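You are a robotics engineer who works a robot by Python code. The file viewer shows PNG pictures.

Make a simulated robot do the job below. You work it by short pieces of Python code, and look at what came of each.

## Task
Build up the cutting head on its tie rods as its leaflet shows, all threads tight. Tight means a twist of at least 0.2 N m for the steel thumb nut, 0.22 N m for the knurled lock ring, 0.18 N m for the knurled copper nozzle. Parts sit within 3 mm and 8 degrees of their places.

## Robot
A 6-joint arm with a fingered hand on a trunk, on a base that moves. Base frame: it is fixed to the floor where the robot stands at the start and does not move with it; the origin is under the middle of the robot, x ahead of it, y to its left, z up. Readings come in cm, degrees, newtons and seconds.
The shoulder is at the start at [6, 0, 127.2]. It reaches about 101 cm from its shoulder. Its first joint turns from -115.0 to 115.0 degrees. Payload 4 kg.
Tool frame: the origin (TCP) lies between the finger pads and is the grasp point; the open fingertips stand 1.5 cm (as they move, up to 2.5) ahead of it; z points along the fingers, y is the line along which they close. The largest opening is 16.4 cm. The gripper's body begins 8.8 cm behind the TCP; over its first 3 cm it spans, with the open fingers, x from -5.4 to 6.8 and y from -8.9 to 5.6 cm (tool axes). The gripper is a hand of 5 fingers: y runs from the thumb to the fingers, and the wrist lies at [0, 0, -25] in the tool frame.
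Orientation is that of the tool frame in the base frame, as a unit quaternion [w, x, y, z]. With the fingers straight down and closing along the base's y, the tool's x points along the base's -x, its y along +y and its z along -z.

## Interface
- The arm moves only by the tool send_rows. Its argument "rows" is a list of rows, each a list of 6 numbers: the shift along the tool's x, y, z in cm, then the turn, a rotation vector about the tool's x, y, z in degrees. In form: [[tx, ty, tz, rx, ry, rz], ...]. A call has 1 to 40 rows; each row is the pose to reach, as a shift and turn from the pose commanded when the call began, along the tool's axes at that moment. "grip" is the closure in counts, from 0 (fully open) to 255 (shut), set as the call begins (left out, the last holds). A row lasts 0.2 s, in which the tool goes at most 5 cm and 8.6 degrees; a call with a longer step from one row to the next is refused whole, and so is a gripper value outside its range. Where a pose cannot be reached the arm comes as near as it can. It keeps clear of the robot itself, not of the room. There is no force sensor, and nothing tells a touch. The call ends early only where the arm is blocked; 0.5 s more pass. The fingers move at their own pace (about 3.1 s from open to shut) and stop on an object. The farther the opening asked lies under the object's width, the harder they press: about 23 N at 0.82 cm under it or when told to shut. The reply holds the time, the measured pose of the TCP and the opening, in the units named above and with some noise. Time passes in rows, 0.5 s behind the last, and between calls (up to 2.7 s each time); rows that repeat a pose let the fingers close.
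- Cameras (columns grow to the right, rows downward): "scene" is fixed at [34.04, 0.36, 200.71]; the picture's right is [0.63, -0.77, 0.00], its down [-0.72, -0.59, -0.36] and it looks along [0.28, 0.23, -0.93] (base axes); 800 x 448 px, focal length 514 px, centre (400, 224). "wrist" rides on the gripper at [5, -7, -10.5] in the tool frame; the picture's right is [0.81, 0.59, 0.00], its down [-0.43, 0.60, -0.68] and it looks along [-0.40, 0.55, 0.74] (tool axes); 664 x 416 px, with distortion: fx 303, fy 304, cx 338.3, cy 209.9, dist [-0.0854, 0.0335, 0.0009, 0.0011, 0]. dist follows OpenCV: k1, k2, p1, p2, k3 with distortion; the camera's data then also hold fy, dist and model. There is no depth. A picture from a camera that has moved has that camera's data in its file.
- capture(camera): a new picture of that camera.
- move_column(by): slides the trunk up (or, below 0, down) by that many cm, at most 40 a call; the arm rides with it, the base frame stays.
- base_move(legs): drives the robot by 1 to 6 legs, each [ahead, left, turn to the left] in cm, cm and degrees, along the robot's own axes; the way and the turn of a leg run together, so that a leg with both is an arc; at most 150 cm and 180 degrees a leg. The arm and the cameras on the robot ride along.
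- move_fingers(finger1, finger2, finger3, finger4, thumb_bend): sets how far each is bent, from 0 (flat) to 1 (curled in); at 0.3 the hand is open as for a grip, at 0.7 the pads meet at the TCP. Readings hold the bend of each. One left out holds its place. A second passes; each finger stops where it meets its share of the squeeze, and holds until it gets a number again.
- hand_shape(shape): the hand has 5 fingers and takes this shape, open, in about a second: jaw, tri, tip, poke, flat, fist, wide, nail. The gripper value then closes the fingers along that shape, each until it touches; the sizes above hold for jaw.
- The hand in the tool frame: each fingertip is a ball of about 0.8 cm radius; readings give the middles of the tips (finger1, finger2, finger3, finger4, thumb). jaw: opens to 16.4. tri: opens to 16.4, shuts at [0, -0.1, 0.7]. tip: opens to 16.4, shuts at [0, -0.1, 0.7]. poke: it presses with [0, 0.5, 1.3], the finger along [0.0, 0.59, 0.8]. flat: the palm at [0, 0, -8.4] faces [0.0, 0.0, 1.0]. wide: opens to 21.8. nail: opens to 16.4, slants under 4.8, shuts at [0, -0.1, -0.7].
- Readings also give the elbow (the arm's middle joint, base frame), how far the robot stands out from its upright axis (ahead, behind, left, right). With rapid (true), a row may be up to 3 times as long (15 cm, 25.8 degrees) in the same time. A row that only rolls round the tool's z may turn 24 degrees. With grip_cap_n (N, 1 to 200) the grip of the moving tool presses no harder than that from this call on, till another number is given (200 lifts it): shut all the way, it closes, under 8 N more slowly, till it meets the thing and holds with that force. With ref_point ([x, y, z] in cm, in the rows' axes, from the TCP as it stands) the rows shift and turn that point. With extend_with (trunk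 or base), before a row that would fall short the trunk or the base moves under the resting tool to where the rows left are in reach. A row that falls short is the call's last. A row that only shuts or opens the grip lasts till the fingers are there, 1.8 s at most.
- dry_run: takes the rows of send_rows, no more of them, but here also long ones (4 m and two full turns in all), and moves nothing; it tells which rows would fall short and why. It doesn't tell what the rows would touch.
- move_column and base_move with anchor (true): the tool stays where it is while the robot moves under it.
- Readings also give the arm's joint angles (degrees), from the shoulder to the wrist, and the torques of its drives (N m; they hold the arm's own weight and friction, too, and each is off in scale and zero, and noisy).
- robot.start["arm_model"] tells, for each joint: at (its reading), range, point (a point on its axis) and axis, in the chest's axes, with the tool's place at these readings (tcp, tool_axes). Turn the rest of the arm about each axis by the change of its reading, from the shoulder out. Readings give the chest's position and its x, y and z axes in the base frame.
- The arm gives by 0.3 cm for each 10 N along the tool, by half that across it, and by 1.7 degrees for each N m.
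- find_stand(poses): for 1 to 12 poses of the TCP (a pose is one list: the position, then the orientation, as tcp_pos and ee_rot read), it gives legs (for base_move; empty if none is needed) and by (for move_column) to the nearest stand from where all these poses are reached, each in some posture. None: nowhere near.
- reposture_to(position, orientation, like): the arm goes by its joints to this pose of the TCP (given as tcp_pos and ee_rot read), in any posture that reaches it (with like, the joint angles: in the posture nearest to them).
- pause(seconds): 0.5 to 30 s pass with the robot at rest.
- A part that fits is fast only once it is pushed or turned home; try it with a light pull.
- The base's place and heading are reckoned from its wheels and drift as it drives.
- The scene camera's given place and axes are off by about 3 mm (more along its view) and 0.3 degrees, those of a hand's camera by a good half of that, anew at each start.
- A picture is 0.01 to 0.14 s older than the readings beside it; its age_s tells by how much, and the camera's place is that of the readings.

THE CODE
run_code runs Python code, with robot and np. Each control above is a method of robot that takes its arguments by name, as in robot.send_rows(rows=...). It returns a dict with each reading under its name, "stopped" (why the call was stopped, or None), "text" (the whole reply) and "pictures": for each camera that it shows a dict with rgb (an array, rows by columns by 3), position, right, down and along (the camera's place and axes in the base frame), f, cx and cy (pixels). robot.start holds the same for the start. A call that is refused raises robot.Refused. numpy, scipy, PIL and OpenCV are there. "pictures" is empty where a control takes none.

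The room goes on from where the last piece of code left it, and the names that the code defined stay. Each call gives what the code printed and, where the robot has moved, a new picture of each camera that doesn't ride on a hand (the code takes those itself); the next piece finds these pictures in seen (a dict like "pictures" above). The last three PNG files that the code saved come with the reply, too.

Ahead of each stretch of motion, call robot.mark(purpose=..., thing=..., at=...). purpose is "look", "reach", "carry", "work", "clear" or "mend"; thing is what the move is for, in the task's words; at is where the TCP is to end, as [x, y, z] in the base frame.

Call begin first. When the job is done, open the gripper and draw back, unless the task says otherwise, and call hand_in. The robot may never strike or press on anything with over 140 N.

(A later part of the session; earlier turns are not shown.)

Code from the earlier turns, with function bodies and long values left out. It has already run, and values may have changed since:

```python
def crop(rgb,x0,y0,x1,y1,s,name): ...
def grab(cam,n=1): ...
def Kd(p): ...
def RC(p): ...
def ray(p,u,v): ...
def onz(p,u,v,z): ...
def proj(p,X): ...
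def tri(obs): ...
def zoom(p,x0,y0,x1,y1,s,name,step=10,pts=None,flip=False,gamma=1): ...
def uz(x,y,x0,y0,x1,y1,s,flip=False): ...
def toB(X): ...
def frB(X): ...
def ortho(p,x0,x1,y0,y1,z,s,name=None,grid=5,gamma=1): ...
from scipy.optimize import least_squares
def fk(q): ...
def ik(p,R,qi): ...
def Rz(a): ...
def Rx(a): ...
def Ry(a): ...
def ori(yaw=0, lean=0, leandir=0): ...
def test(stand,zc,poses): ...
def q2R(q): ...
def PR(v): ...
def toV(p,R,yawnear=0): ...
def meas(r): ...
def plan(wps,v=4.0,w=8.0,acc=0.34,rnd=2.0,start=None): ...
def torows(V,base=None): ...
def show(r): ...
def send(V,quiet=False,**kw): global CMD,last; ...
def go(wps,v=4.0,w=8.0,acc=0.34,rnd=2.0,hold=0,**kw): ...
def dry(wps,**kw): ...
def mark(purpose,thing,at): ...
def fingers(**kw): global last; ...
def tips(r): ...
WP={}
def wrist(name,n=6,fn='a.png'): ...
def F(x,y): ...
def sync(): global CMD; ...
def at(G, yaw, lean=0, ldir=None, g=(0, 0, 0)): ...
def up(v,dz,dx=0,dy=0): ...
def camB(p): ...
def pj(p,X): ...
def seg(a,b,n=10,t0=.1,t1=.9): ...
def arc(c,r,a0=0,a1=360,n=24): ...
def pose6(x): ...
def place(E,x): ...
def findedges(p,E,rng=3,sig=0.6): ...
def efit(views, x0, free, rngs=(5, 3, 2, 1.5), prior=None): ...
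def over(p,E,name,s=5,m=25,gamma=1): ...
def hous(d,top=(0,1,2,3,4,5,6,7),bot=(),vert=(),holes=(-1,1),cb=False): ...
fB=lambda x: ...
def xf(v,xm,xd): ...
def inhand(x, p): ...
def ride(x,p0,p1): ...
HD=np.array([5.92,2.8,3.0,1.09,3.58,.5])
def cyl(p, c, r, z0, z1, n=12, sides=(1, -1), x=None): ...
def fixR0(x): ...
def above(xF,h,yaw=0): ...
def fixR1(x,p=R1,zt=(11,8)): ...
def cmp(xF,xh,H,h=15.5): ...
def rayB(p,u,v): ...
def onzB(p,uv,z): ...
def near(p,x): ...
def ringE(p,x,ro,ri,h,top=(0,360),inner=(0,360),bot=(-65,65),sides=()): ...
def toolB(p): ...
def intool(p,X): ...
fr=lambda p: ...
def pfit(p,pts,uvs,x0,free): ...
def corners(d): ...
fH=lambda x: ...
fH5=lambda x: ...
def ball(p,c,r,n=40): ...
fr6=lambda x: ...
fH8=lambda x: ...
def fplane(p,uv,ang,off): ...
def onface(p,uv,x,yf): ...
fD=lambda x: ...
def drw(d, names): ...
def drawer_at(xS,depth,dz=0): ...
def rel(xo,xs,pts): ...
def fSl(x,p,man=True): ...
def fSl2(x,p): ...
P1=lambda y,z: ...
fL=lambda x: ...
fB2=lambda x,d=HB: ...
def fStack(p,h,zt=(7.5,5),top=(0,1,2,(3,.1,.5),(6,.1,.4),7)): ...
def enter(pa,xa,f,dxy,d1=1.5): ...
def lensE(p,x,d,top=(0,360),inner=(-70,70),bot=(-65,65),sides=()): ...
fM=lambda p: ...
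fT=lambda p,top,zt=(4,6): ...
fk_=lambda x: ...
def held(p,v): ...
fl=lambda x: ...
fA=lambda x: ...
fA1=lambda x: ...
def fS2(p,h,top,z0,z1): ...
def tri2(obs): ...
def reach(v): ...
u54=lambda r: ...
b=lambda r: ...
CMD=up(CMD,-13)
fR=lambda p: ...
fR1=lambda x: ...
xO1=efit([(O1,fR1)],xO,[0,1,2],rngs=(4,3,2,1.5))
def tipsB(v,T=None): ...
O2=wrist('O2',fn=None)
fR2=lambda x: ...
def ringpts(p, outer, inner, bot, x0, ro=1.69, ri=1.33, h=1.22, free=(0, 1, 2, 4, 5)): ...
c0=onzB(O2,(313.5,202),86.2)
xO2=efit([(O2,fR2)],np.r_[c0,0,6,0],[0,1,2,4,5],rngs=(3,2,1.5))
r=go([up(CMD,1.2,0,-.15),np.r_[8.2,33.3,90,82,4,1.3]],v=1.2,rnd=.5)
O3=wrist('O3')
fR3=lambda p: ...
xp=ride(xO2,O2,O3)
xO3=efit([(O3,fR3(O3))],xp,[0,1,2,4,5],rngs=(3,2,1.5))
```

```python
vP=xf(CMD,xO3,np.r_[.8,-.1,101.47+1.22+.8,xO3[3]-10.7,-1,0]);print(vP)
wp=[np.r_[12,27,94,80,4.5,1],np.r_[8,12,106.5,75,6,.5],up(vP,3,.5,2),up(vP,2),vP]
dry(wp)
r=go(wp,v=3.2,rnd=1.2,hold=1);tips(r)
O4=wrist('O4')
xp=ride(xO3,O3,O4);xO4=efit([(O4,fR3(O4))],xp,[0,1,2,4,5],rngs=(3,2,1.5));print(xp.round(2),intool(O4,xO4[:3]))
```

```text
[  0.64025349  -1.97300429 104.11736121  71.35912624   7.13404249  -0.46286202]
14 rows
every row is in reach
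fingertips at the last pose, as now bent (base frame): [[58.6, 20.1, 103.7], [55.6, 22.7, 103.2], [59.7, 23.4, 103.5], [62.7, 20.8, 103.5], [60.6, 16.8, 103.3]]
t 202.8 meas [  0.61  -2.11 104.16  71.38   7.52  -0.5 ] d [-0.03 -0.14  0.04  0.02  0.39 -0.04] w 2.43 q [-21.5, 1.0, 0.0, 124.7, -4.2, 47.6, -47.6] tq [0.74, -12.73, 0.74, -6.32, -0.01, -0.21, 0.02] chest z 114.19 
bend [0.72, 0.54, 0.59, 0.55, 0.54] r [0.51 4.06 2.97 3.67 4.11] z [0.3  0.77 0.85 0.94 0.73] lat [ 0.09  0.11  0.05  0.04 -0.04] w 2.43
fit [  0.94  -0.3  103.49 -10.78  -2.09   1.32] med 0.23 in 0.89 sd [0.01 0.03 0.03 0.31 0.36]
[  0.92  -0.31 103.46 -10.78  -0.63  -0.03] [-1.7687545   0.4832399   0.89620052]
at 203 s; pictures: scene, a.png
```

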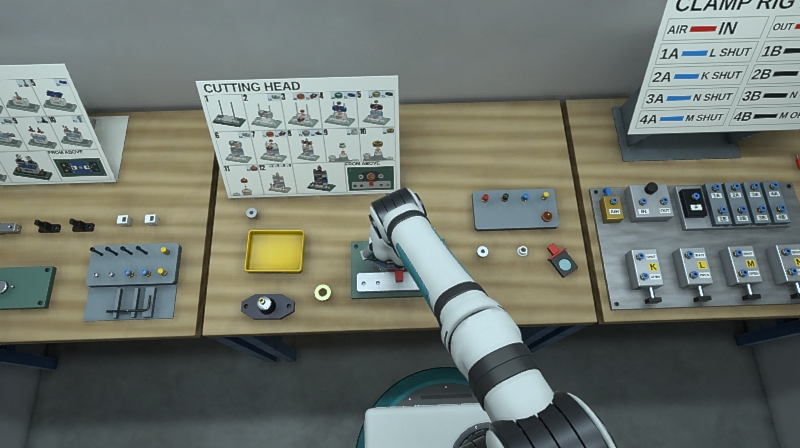

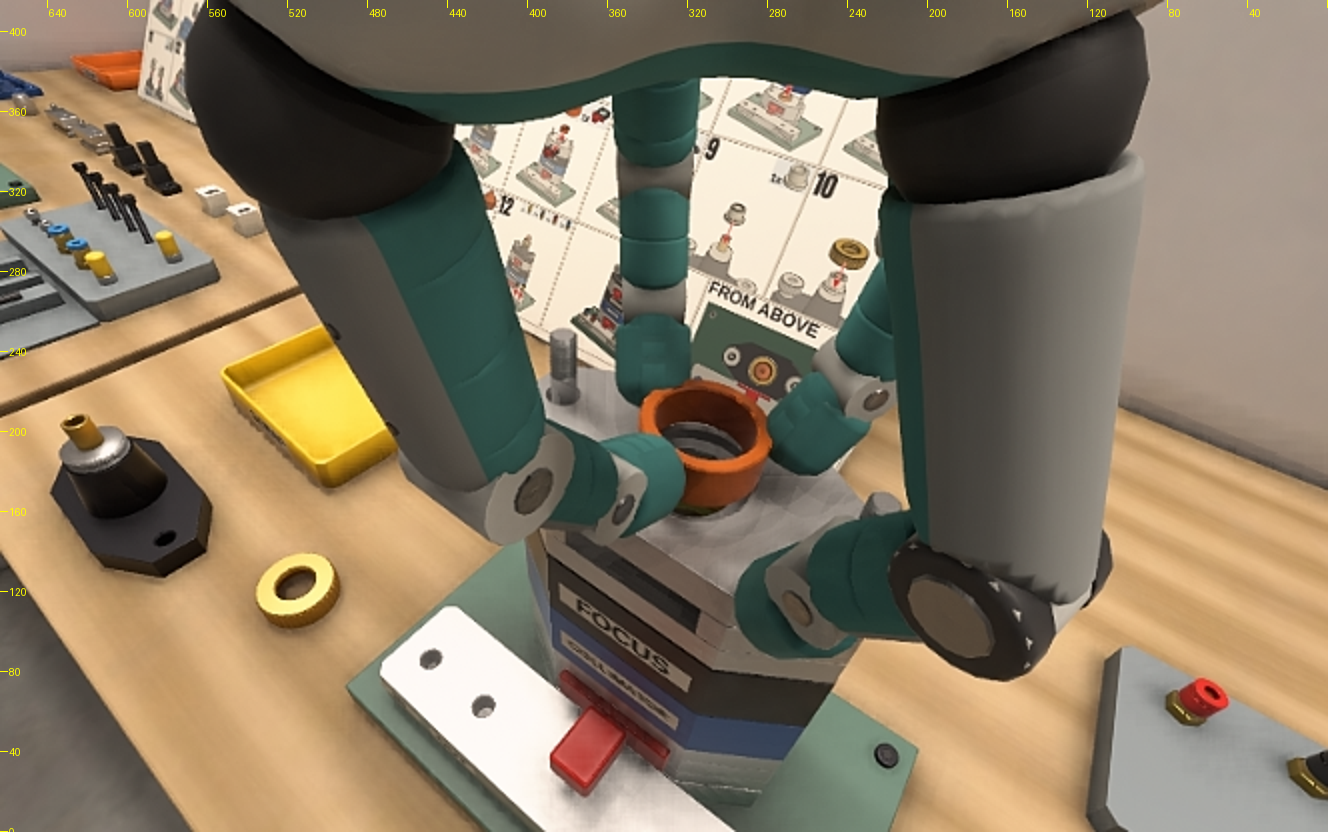

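```python
def fO(p):
    def f(x):
        E=[place(np.r_[hous(HD,top=((1,.2,.9),(4,.3,.9),(6,.5,.9)),holes=()),arc([-4.8,0,0],.55,180,360,8),arc([0,0,0],1.82,-80,-5,10)],x),cyl(p,(-4.8,0),.4,.6,1.9,8,x=x)]
        E.append(place(np.r_[arc([-8,-5.2,-13.25],.44,n=12),arc([-4.8,-5.2,-13.25],.46,n=12)],x))
        return np.concatenate(E)
    return f
xT=efit([(O4,fO(O4))],np.r_[.8,-.1,101.47,-.7,0,0],[0,1,2,3],rngs=(3,2,1.5))
over(O4,np.r_[fO(O4)(xT)[:-24],fR3(O4)(xO4)],'b.png',s=8,m=25)
print(xO4-xT)
```

```text
fit [  0.73  -0.07 101.46  -0.73   0.     0.  ] med 0.19 in 0.9 sd [0.01 0.01 0.01 0.06]
[  0.21239322  -0.2264873    2.03906318 -10.05121949  -2.0856272    1.32328788]
at 203 s; pictures: b.png
```

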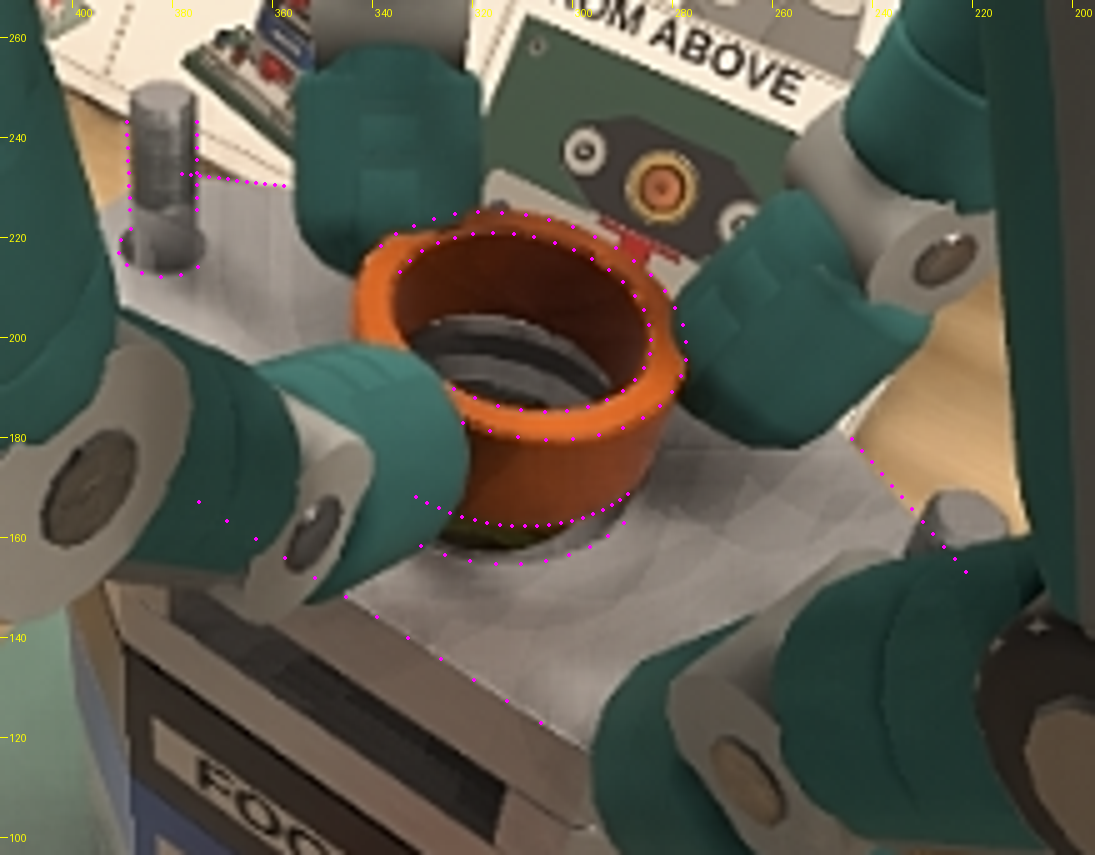

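```python
r=go([up(CMD,-.3,-.21,.3),up(CMD,-.72,-.21,.3)],v=.5,rnd=.1)
O5=wrist('O5',fn=None)
xO5=efit([(O5,fR3(O5))],ride(xO4,O4,O5),[0,1,2,4,5],rngs=(3,2,1.5))
def fO(p):
    def f(x):
        E=[place(np.r_[hous(HD,top=((1,.55,.9),(4,.6,.9),(6,.5,.9)),holes=()),arc([-4.8,0,0],.55,180,360,8)],x),cyl(p,(-4.8,0),.4,.6,1.9,8,x=x)]
        E.append(place(np.r_[arc([-8,-5.2,-13.25],.44,n=12),arc([-4.8,-5.2,-13.25],.46,n=12)],x))
        return np.concatenate(E)
    return f
xT5=efit([(O5,fO(O5))],xT,[0,1,2,3],rngs=(3,2,1.5))
print((xO5-xT5).round(2))
over(O5,np.r_[place(arc([0,0,0],1.82,n=40),xT5),fR3(O5)(xO5)],'b.png',s=12,m=12,gamma=.8)
zoom(O5,270,145,360,235,11,'c.png',flip=True,gamma=.8)
```

```text
t 204.1 meas [  0.4   -1.78 103.36  71.38   7.52  -0.5 ] d [-0.03 -0.11 -0.04  0.02  0.39 -0.04] w 2.43 q [-21.7, 2.4, 0.0, 124.4, -4.3, 46.5, -47.2] tq [1.35, -12.47, 0.8, -6.26, -0.05, -0.32, -0.03] chest z 114.19 
fit [  0.48   0.04 102.67 -10.61  -1.91   1.47] med 0.24 in 0.88 sd [0.01 0.03 0.03 0.31 0.33]
fit [  0.6   -0.12 101.4   -0.6    0.     0.  ] med 0.17 in 0.93 sd [0.01 0.01 0.01 0.06]
[ -0.12   0.16   1.26 -10.01  -1.91   1.47]
at 204 s; pictures: scene, b.png, c.png
```

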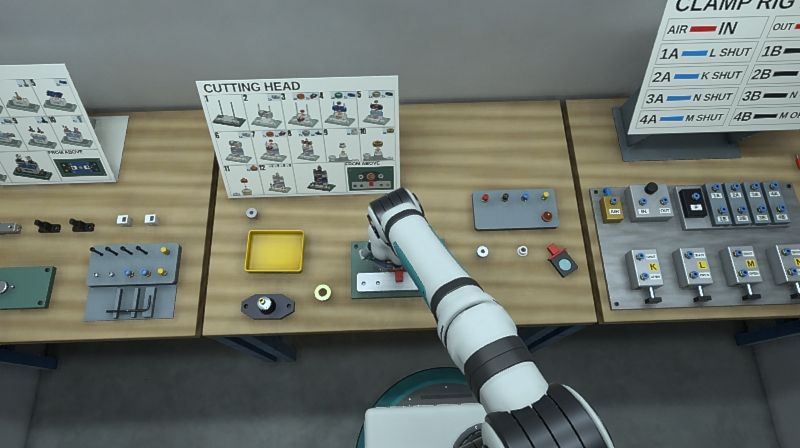

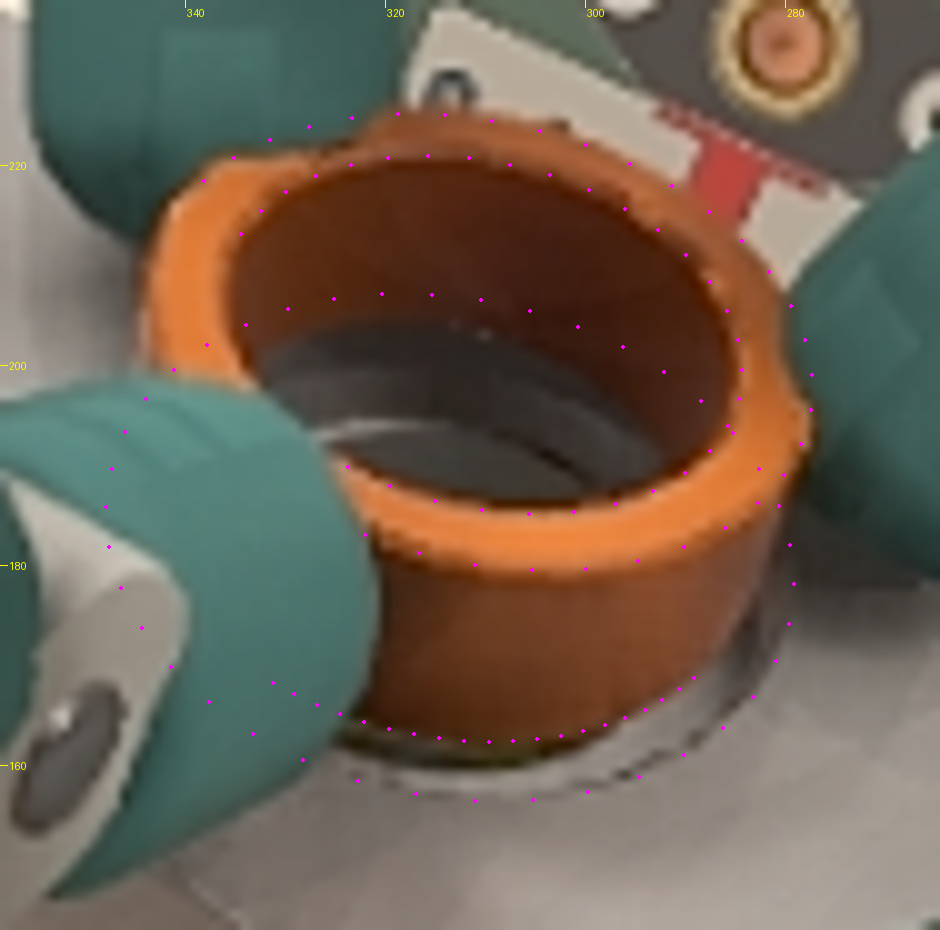

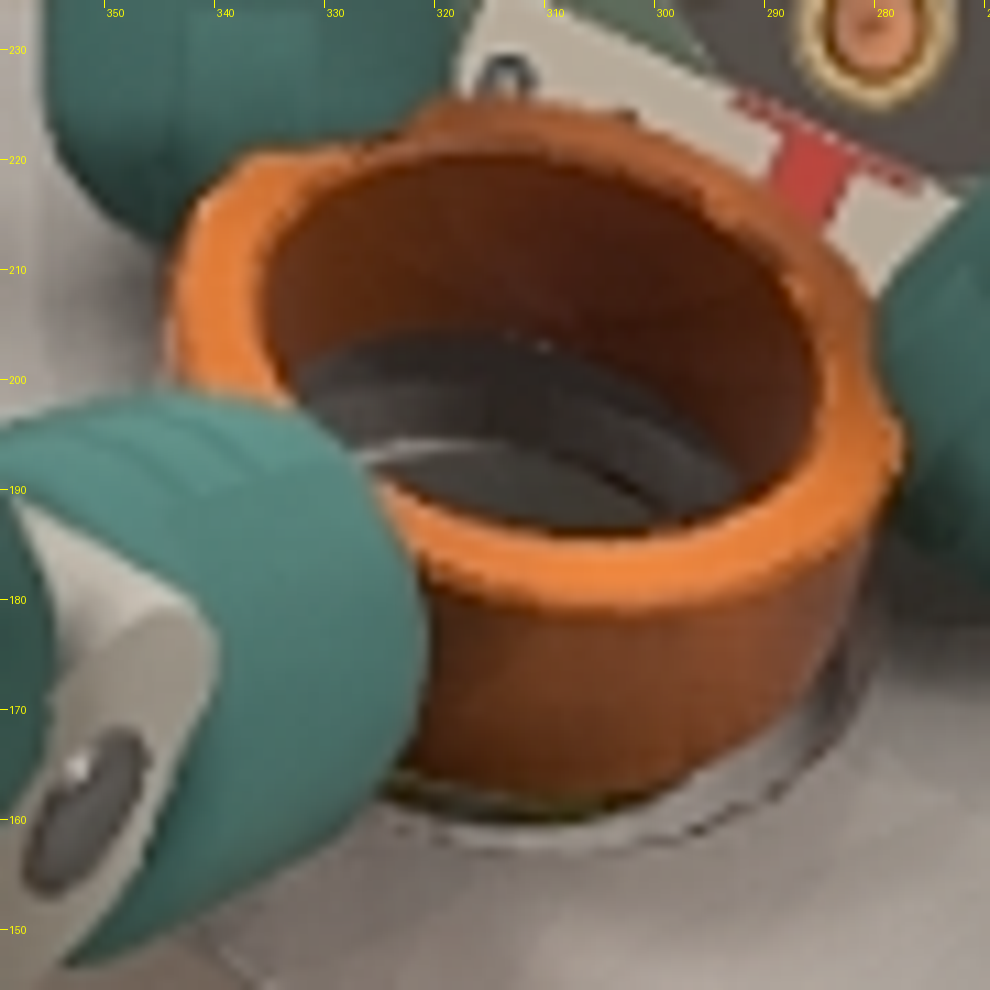

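```python
r=go([up(CMD,-.1,.07,-.06),up(CMD,-.43,.07,-.06)],v=.3,rnd=.05)
O6=wrist('O6',fn=None)
xp=ride(xO5,O5,O6)
xO6=efit([(O6,fR3(O6))],xp,[0,1,2,4,5],rngs=(3,2,1.5));print('slip',(xO6-xp).round(2))
xT6=efit([(O6,fO(O6))],xT,[0,1,2,3],rngs=(3,2,1.5))
print((xO6-xT6).round(2));tips(r)
zoom(O6,270,145,360,235,11,'c.png',flip=True,gamma=.8)
```

```text
t 205.2 meas [  0.44  -1.8  103.14  71.49   7.62  -0.55] d [-0.06 -0.07  0.17  0.13  0.49 -0.09] w 2.55 q [-21.7, 2.4, 0.0, 124.7, -4.5, 45.9, -47.0] tq [0.93, -11.15, 0.89, -5.04, 0.05, -0.05, 0.03] chest z 114.2 
fit [  0.5    0.1  102.54 -10.67  -1.77   0.88] med 0.18 in 0.92 sd [0.01 0.02 0.02 0.29 0.33]
slip [-0.05  0.01 -0.01  0.   -0.01 -0.57]
fit [  0.59  -0.04 101.49  -0.69   0.     0.  ] med 0.23 in 0.98 sd [0.01 0.01 0.01 0.06]
[-0.09  0.14  1.05 -9.98 -1.77  0.88]
bend [0.72, 0.54, 0.59, 0.55, 0.54] r [0.53 4.06 2.97 3.67 4.11] z [0.21 0.77 0.85 0.94 0.73] lat [-0.07  0.11  0.05  0.04 -0.04] w 2.55
at 205 s; pictures: scene, c.png
```

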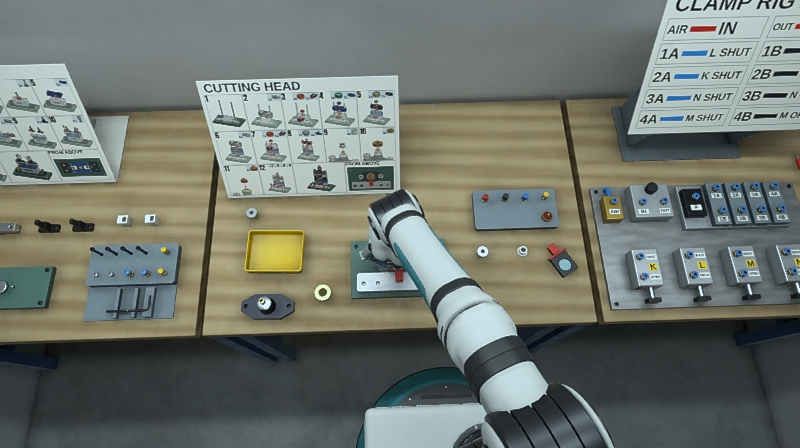

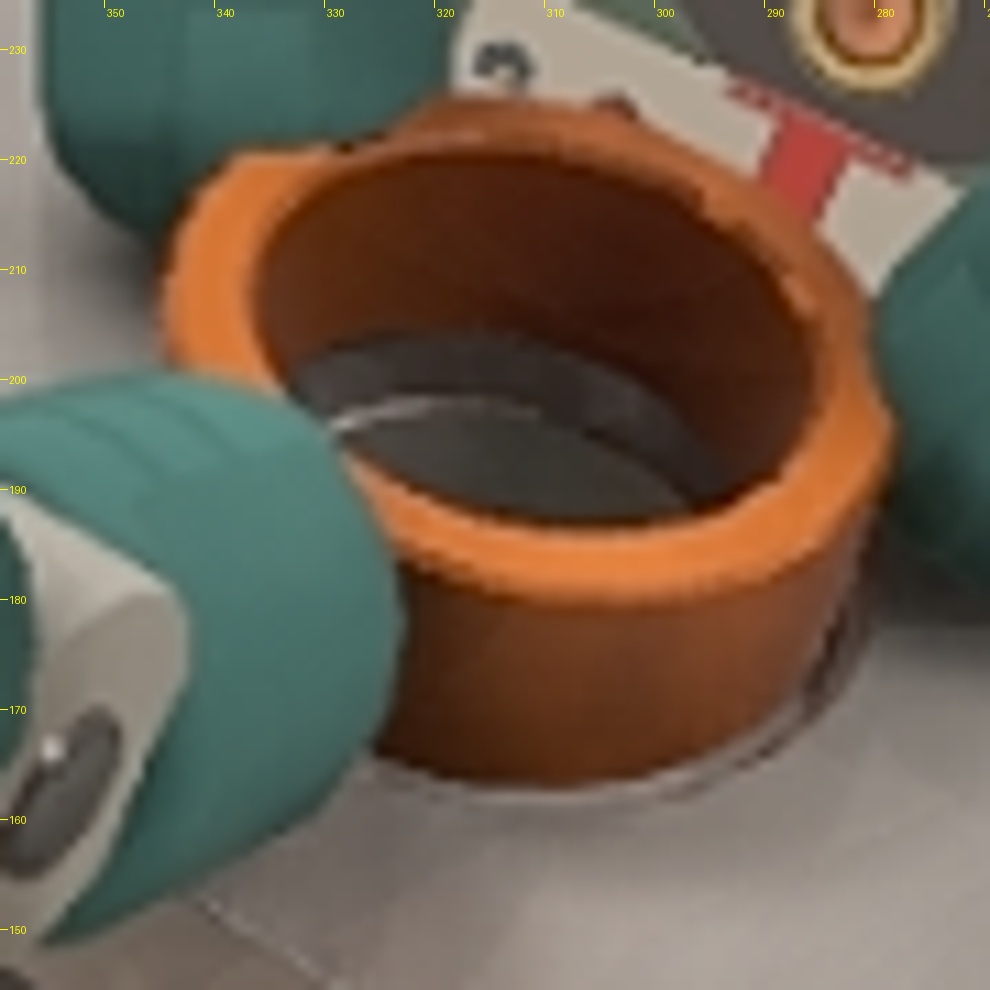

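```python
mark('clear','second orange ring',up(CMD,4))
r=fingers(finger1=.66,finger3=.43,finger4=.43)
O7=wrist('O7')
xO7=efit([(O7,fR3(O7))],above(xT6,.72),[0,1,2,4,5],rngs=(4,3,2,1.5))
xT7=efit([(O7,fO(O7))],xT,[0,1,2,3],rngs=(3,2,1.5))
print((xO7-xT7).round(2))
over(O7,fR3(O7)(xO7),'b.png',s=10,m=18,gamma=.8)
```

```text
bend [0.68, 0.54, 0.56, 0.47, 0.54] r [1.4  4.06 3.43 5.38 4.11] z [0.38 0.77 0.99 1.15 0.73] lat [-0.08  0.11  0.02 -0.01 -0.04] w 2.47
fit [  0.49   0.27 102.19  -0.69  -4.52  -0.48] med 0.21 in 0.79 sd [0.01 0.03 0.04 0.5  0.51]
fit [  0.59  -0.03 101.47  -0.52   0.     0.  ] med 0.39 in 0.9 sd [0.01 0.02 0.02 0.06]
[-0.1   0.3   0.72 -0.17 -4.52 -0.48]
at 206 s; pictures: scene, a.png, b.png
```

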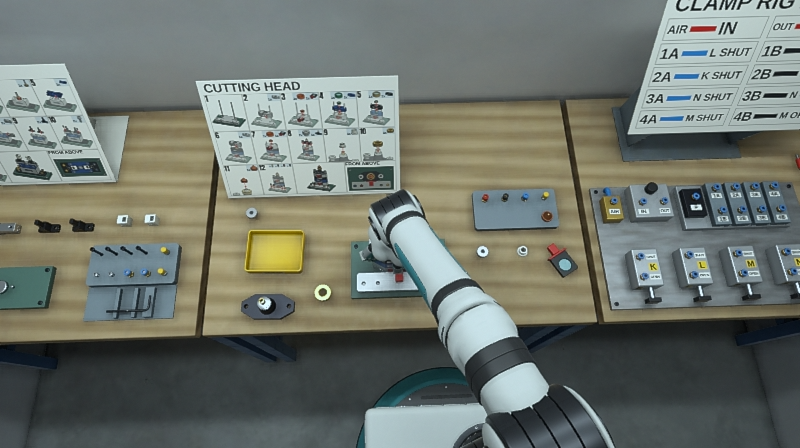

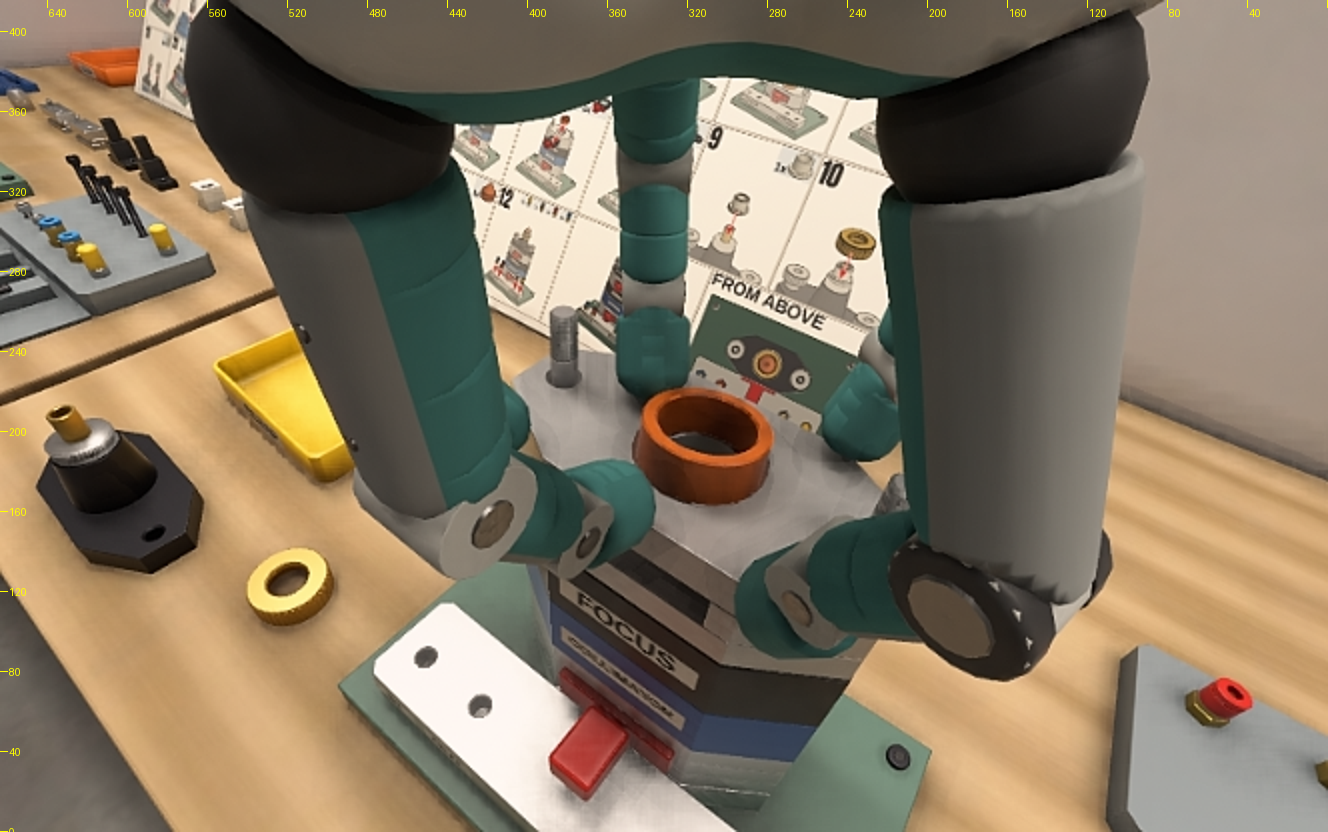

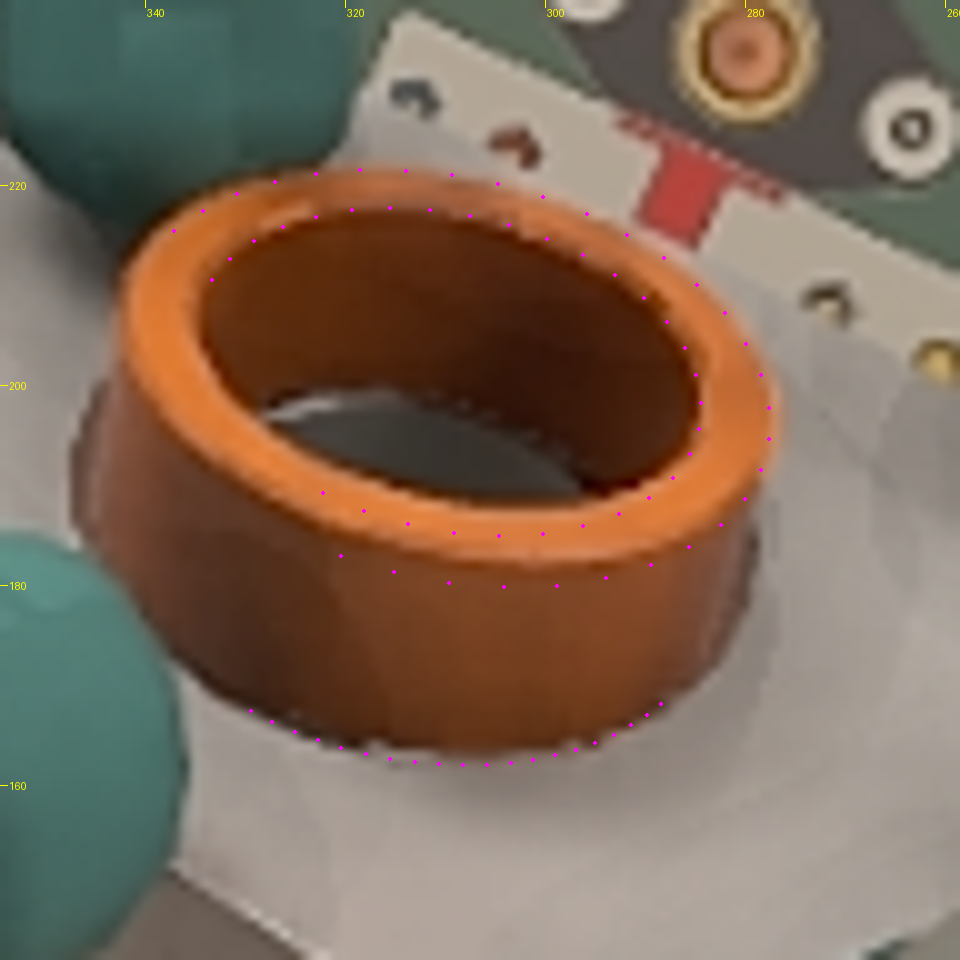

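```python
O7=wrist('O7')
fR4=lambda p:(lambda x:ringE(p,x,1.67,1.31,1.22,bot=(-50,60)))
c0=onzB(O7,(310,202.5),102.4)
xO7=efit([(O7,fR4(O7))],np.r_[c0,0,-12,0],[0,1,2,4,5],rngs=(3,2,1.5))
xT7=efit([(O7,fO(O7))],xT,[0,1,2,3],rngs=(3,2,1.5))
print((xO7-xT7).round(2))
over(O7,np.r_[fR4(O7)(xO7),place(arc([0,0,0],1.82,n=40),xT7)],'b.png',s=10,m=18,gamma=.8)
```

```text
fit [  0.59   0.03 102.51   0.    -8.34  -1.53] med 0.29 in 0.94 sd [0.01 0.03 0.03 0.24 0.27]
fit [  0.59  -0.03 101.47  -0.51   0.     0.  ] med 0.39 in 0.9 sd [0.01 0.02 0.02 0.06]
[-0.    0.05  1.04  0.51 -8.34 -1.53]
at 206 s; pictures: a.png, b.png
```

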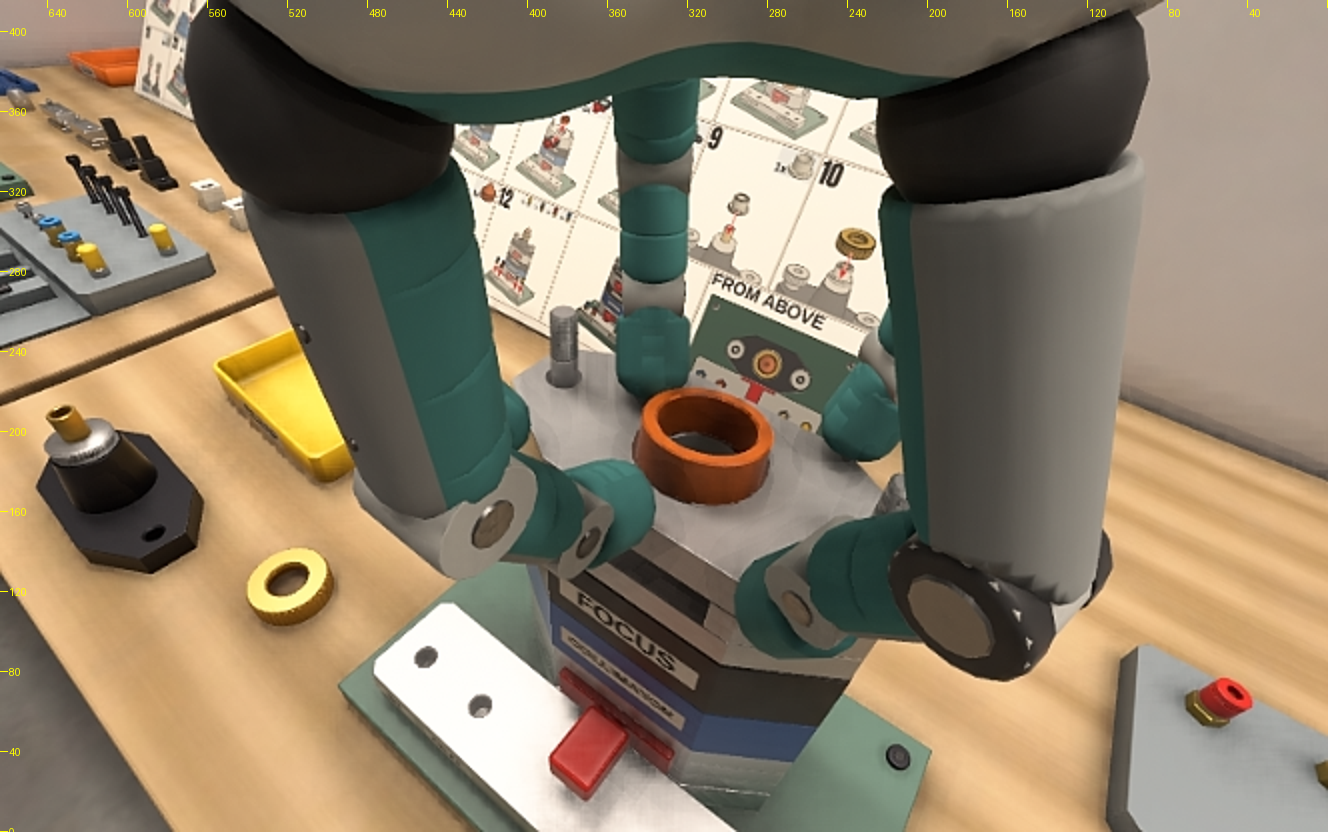

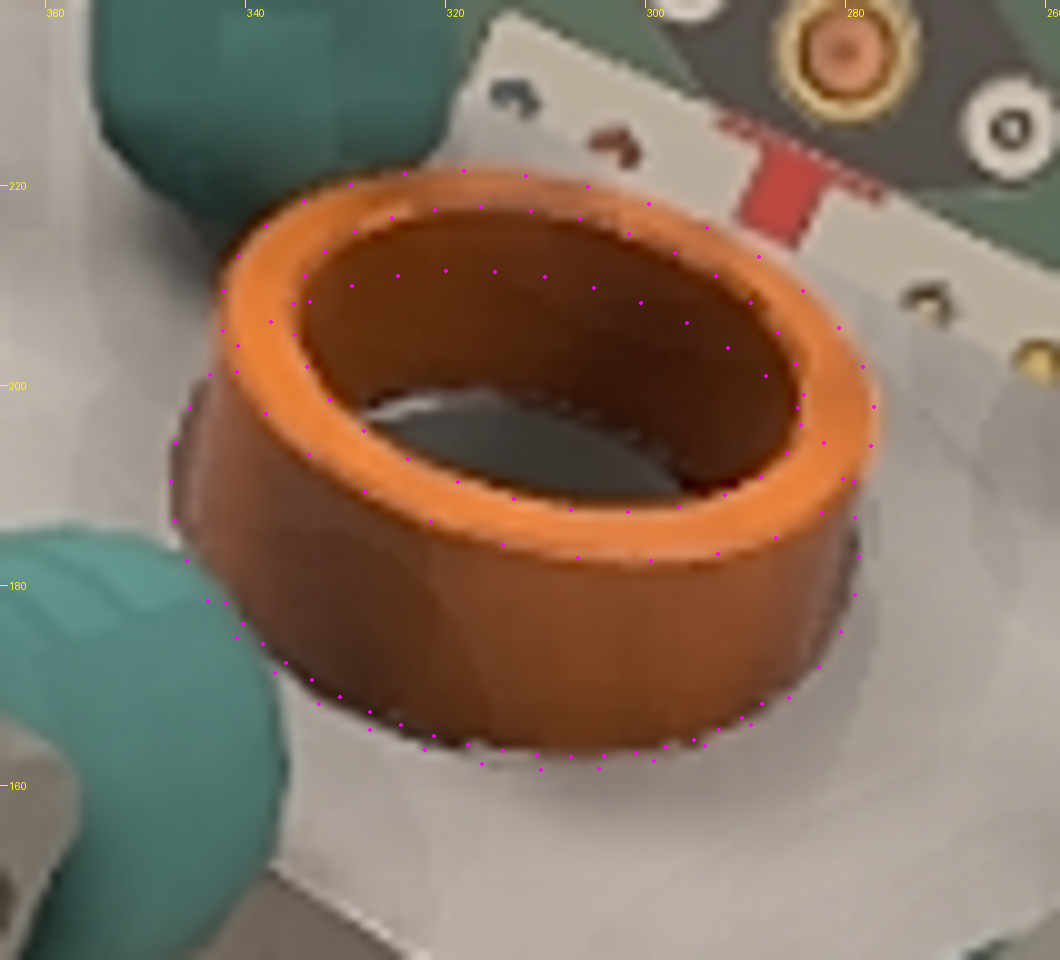

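```python
mark('mend','second orange ring',[.7,-.7,103.7])
vN=CMD.copy();vN[:3]=[.68,-1.35,103.8]
r=go([up(CMD,.6),vN],v=.6,rnd=.1,grip_cap_n=25,hold=1);tips(r)
O8=wrist('O8',fn=None)
xO8=efit([(O8,fR3(O8))],xO7,[0,1,2,4,5],rngs=(3,2,1.5))
t,R=toolB(O8);print('f1 tip',t+R@np.array(r['fingertips'][0]), tipsB(CMD)[0])
zoom(O8,240,120,420,270,6,'b.png',flip=True)
```

```text
t 207.8 meas [  0.63  -1.54 103.9   71.49   7.42  -0.44] d [-0.05 -0.19  0.1   0.13  0.29  0.02] w 2.39 q [-21.2, 2.1, 0.0, 123.8, -4.2, 47.3, -47.8] tq [1.12, -12.52, 0.84, -6.56, -0.07, -0.3, 0.01] chest z 114.14 
bend [0.66, 0.54, 0.44, 0.43, 0.54] r [1.62 4.06 5.99 6.32 4.11] z [0.71 0.77 0.8  0.65 0.73] lat [ 0.01  0.11 -0.06 -0.17 -0.04] w 2.39
fit [  0.8   -0.39 102.97   0.   -14.81  -2.11] med 0.2 in 0.76 sd [0.01 0.04 0.04 0.44 0.61]
f1 tip [  0.72788575  -3.00026305 102.9635249 ] [  0.68  -2.87 102.89]
at 208 s; pictures: scene, b.png
```

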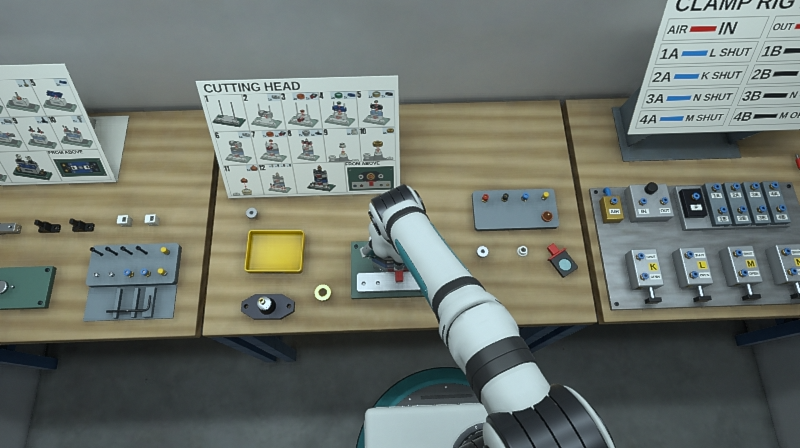

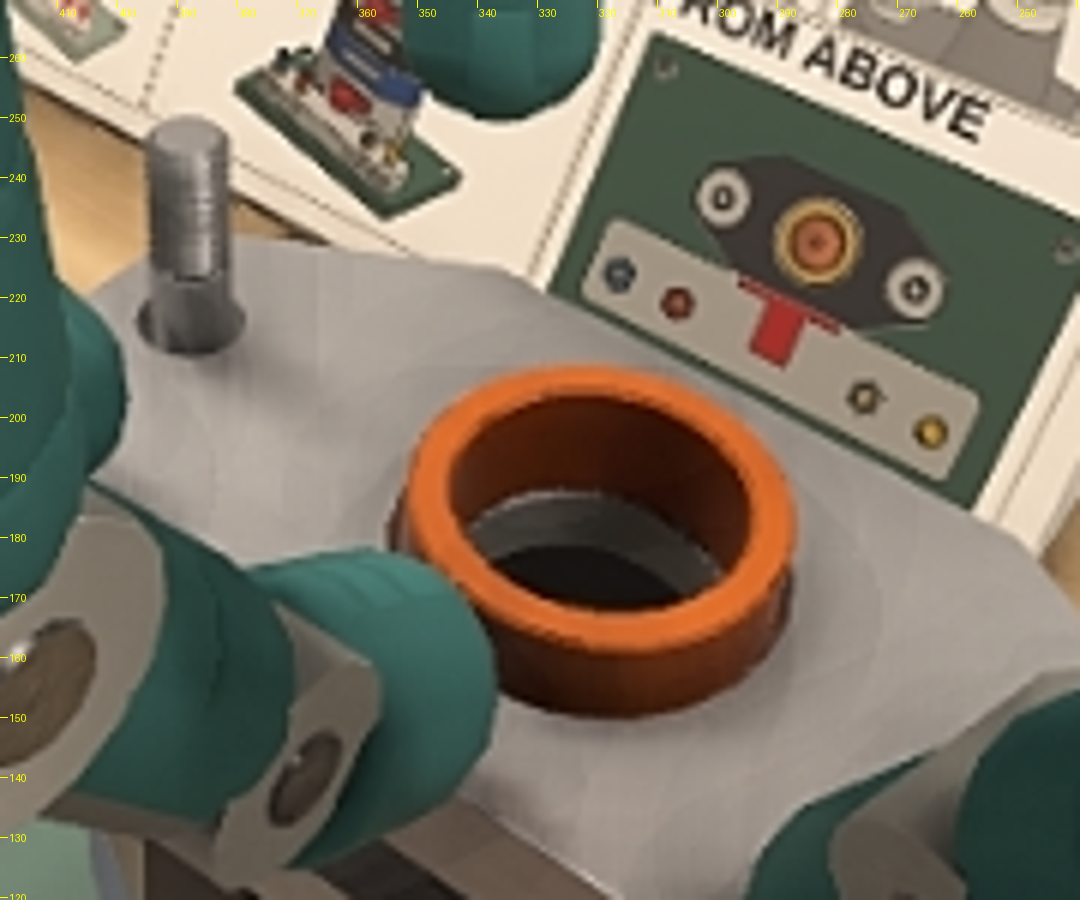

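```python
fR5=lambda p:(lambda x:ringE(p,x,1.67,1.31,1.22,top=(-20,270),inner=(-30,280),bot=None))
xT8=efit([(O8,fO(O8))],xT,[0,1,2,3],rngs=(3,2,1.5))
xO8=efit([(O8,fR5(O8))],above(xT8,.72),[0,1,2,4,5],rngs=(3,2,1.5))
print((xO8-xT8).round(2))
over(O8,np.r_[fR5(O8)(above(xT8,.72)),place(arc([0,0,0],1.82,n=40),xT8)],'b.png',s=10,m=18,gamma=.8)
S=grab('scene',4)
ortho(S,24,52,-12,20,86,30,'c.png',grid=2)
for n in ('D0','D1','D2','D3','D4','D5','D6','D7','D8','D9','D10','D11','D12','D13'): print(n,WP[n]['cmd'].round(2),WP[n]['r']['bend'])
```

```text
fit [  0.71   0.07 101.4   -0.62   0.     0.  ] med 0.27 in 0.93 sd [0.01 0.01 0.01 0.06]
fit [  0.74  -0.01 102.25  -0.62  -0.43  -0.41] med 0.21 in 1.0 sd [0.02 0.04 0.04 0.32 0.36]
[ 0.03 -0.08  0.86  0.   -0.43 -0.41]
D0 [  0.61 -13.95  96.12  35.4    5.     0.  ] [0.08, 0.47, 0.43, 0.43, 0.5]
D1 [  3.   -5.  107.5  -5.    0.    0. ] [0.08, 0.08, 0.43, 0.43, 0.5]
D2 [  10.8   17.    95.  -105.5    0.     0. ] [0.08, 0.08, 0.43, 0.43, 0.5]
D3 [  10.47   16.6    86.87 -104.7    -0.     -0.  ] [0.08, 0.08, 0.43, 0.43, 0.5]
D4 [  10.41   16.8    86.72 -104.7    -0.     -0.  ] [0.08, 0.08, 0.5, 0.51, 0.5]
D5 [  0.77 -11.31  91.31  71.97   0.16  -0.05] [0.08, 0.08, 0.5, 0.51, 0.5]
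D6 [  0.66 -10.55  91.23  71.03   2.69  -0.36] [0.08, 0.08, 0.5, 0.51, 0.5]
D7 [ 0.68 -8.8  91.17 71.03  2.69 -0.36] [0.08, 0.08, 0.5, 0.51, 0.5]
D8 [ 0.68 -8.8  91.17 71.03  2.69 -0.36] [0.08, 0.08, 0.46, 0.46, 0.5]
D9 [ 0.68 -9.3  93.27 71.03  2.69 -0.36] [0.08, 0.08, 0.46, 0.46, 0.5]
D10 [ 0.68 -9.3  93.27 71.03  2.69 -0.36] [0.64, 0.08, 0.79, 0.79, 0.5]
D11 [ 0.71 -5.16 91.34 71.3   8.    0.  ] [0.66, 0.08, 0.8, 0.8, 0.5]
D12 [ 0.72 -4.51 91.34 71.3   8.    0.  ] [0.65, 0.08, 0.8, 0.8, 0.5]
D13 [ 0.72 -4.11 91.34 71.3   8.    0.  ] [0.65, 0.08, 0.8, 0.8, 0.5]
at 208 s; pictures: b.png, c.png
```

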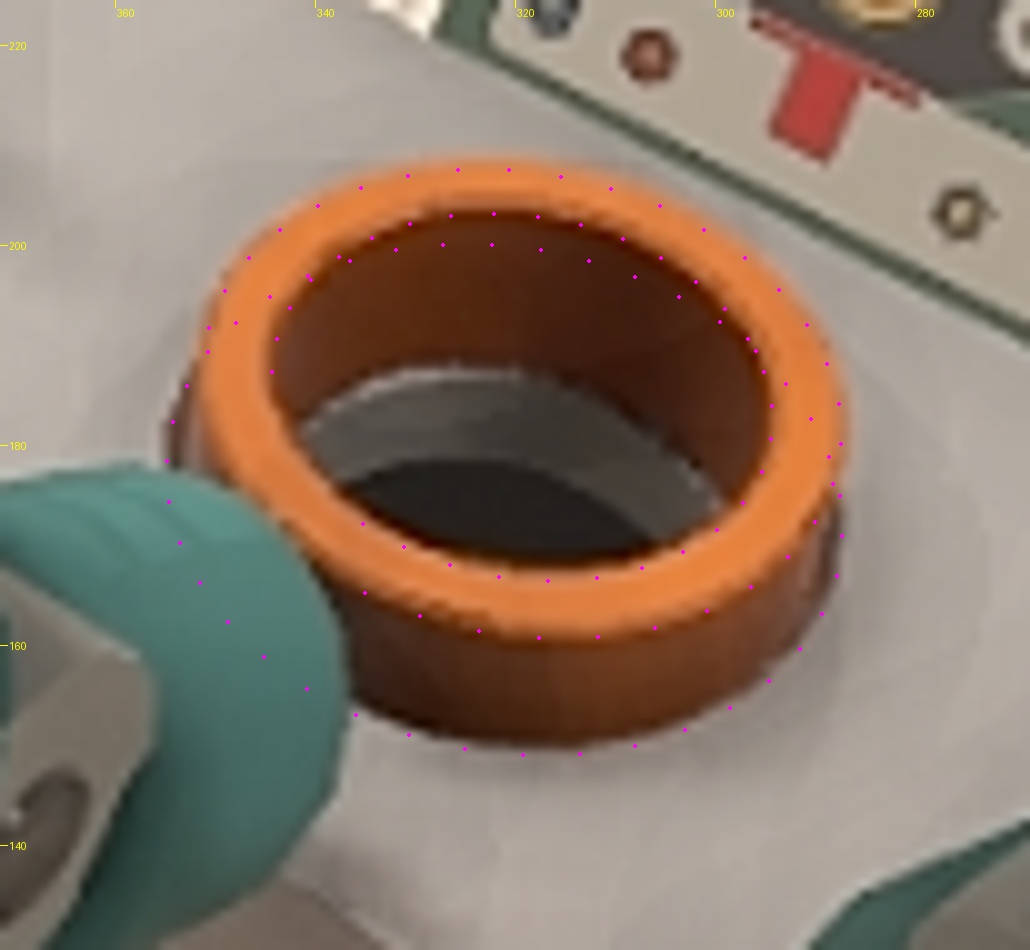

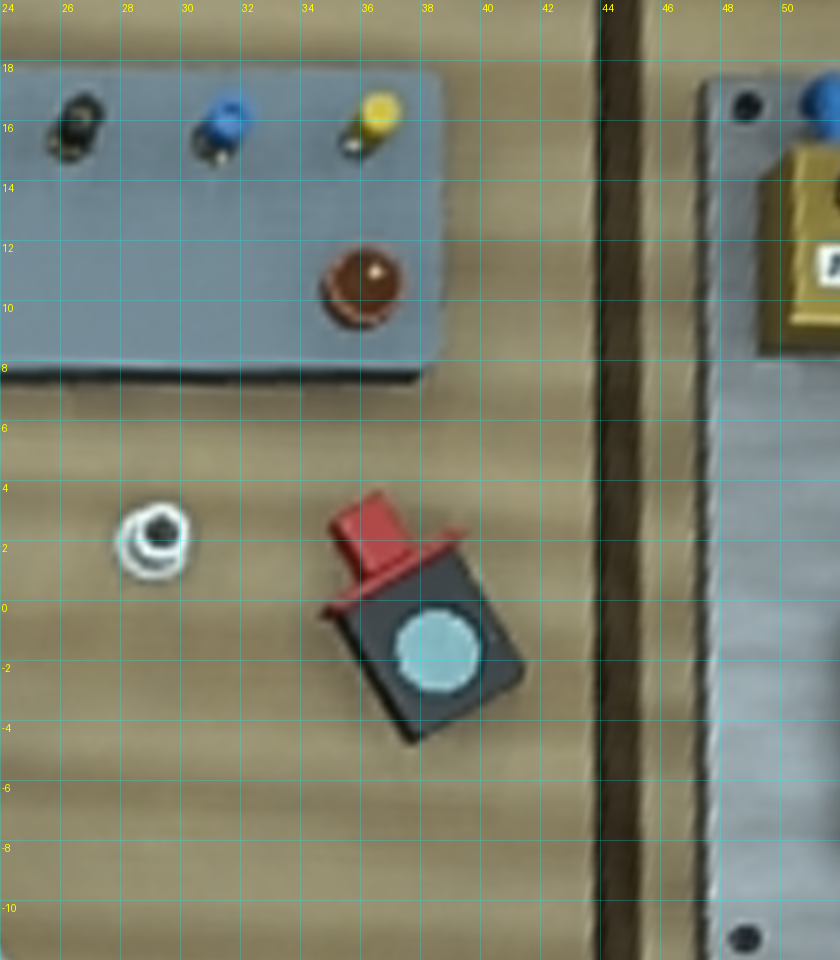

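```python
gD=np.array([-3.9,1.27,.9])
def dgrip(xd,z=None):
    t,R=pose6(xd);G=t+R@[0,1.4,0];G[2]=xd[2]-.13 if z is None else z
    return at(G,xd[3]+72-360,g=gD)
nose=np.array([np.sin(np.radians(31)),-np.cos(np.radians(31))])
xD=np.r_[np.array([39.25,-1.7])-2.8*nose,86.03,211,0,0]
vD=dgrip(xD);print(vD)
mark('reach','second window drawer',vD)
fingers(thumb_bend=.08)
wp=[up(CMD,3.2),np.r_[12,-1,107,30,3,0],np.r_[30,2,101,-50,0,0],up(vD,6.5)]
dry(wp)
r=go(wp,v=3.6,w=8.4,rnd=1.5);tips(r)
E0=wrist('E0')
```

```text
[ 36.4141876    3.01438963  86.8        -77.           0.          -0.        ]
bend [0.66, 0.54, 0.43, 0.43, 0.35] r [ 1.62  4.06  6.33  6.32 10.12] z [ 0.71  0.77  0.68  0.65 -0.19] lat [ 0.01  0.11  0.02 -0.17 -0.04] w 8.27
22 rows
every row is in reach
fingertips at the last pose, as now bent (base frame): [[86.9, -1.5, 92.5], [90.5, -3.0, 92.5], [88.4, -9.0, 92.5], [81.3, -6.7, 92.5], [78.1, 2.9, 93.4]]
t 214.2 meas [ 36.37   2.94  93.21 -76.89  -0.03   0.36] d [-0.04 -0.07 -0.09  0.11 -0.03  0.36] w 10.39 q [25.3, 25.7, 0.0, 109.6, 0.5, 44.7, 51.0] tq [1.18, -20.2, 0.79, -5.53, 0.06, -0.08, -0.06] chest z 113.98 
bend [0.66, 0.54, 0.43, 0.43, 0.19] r [ 1.62  4.06  6.33  6.32 12.17] z [ 0.71  0.77  0.68  0.65 -1.53] lat [ 0.01  0.11  0.02 -0.17  0.02] w 10.39
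at 214 s; pictures: scene, a.png
```

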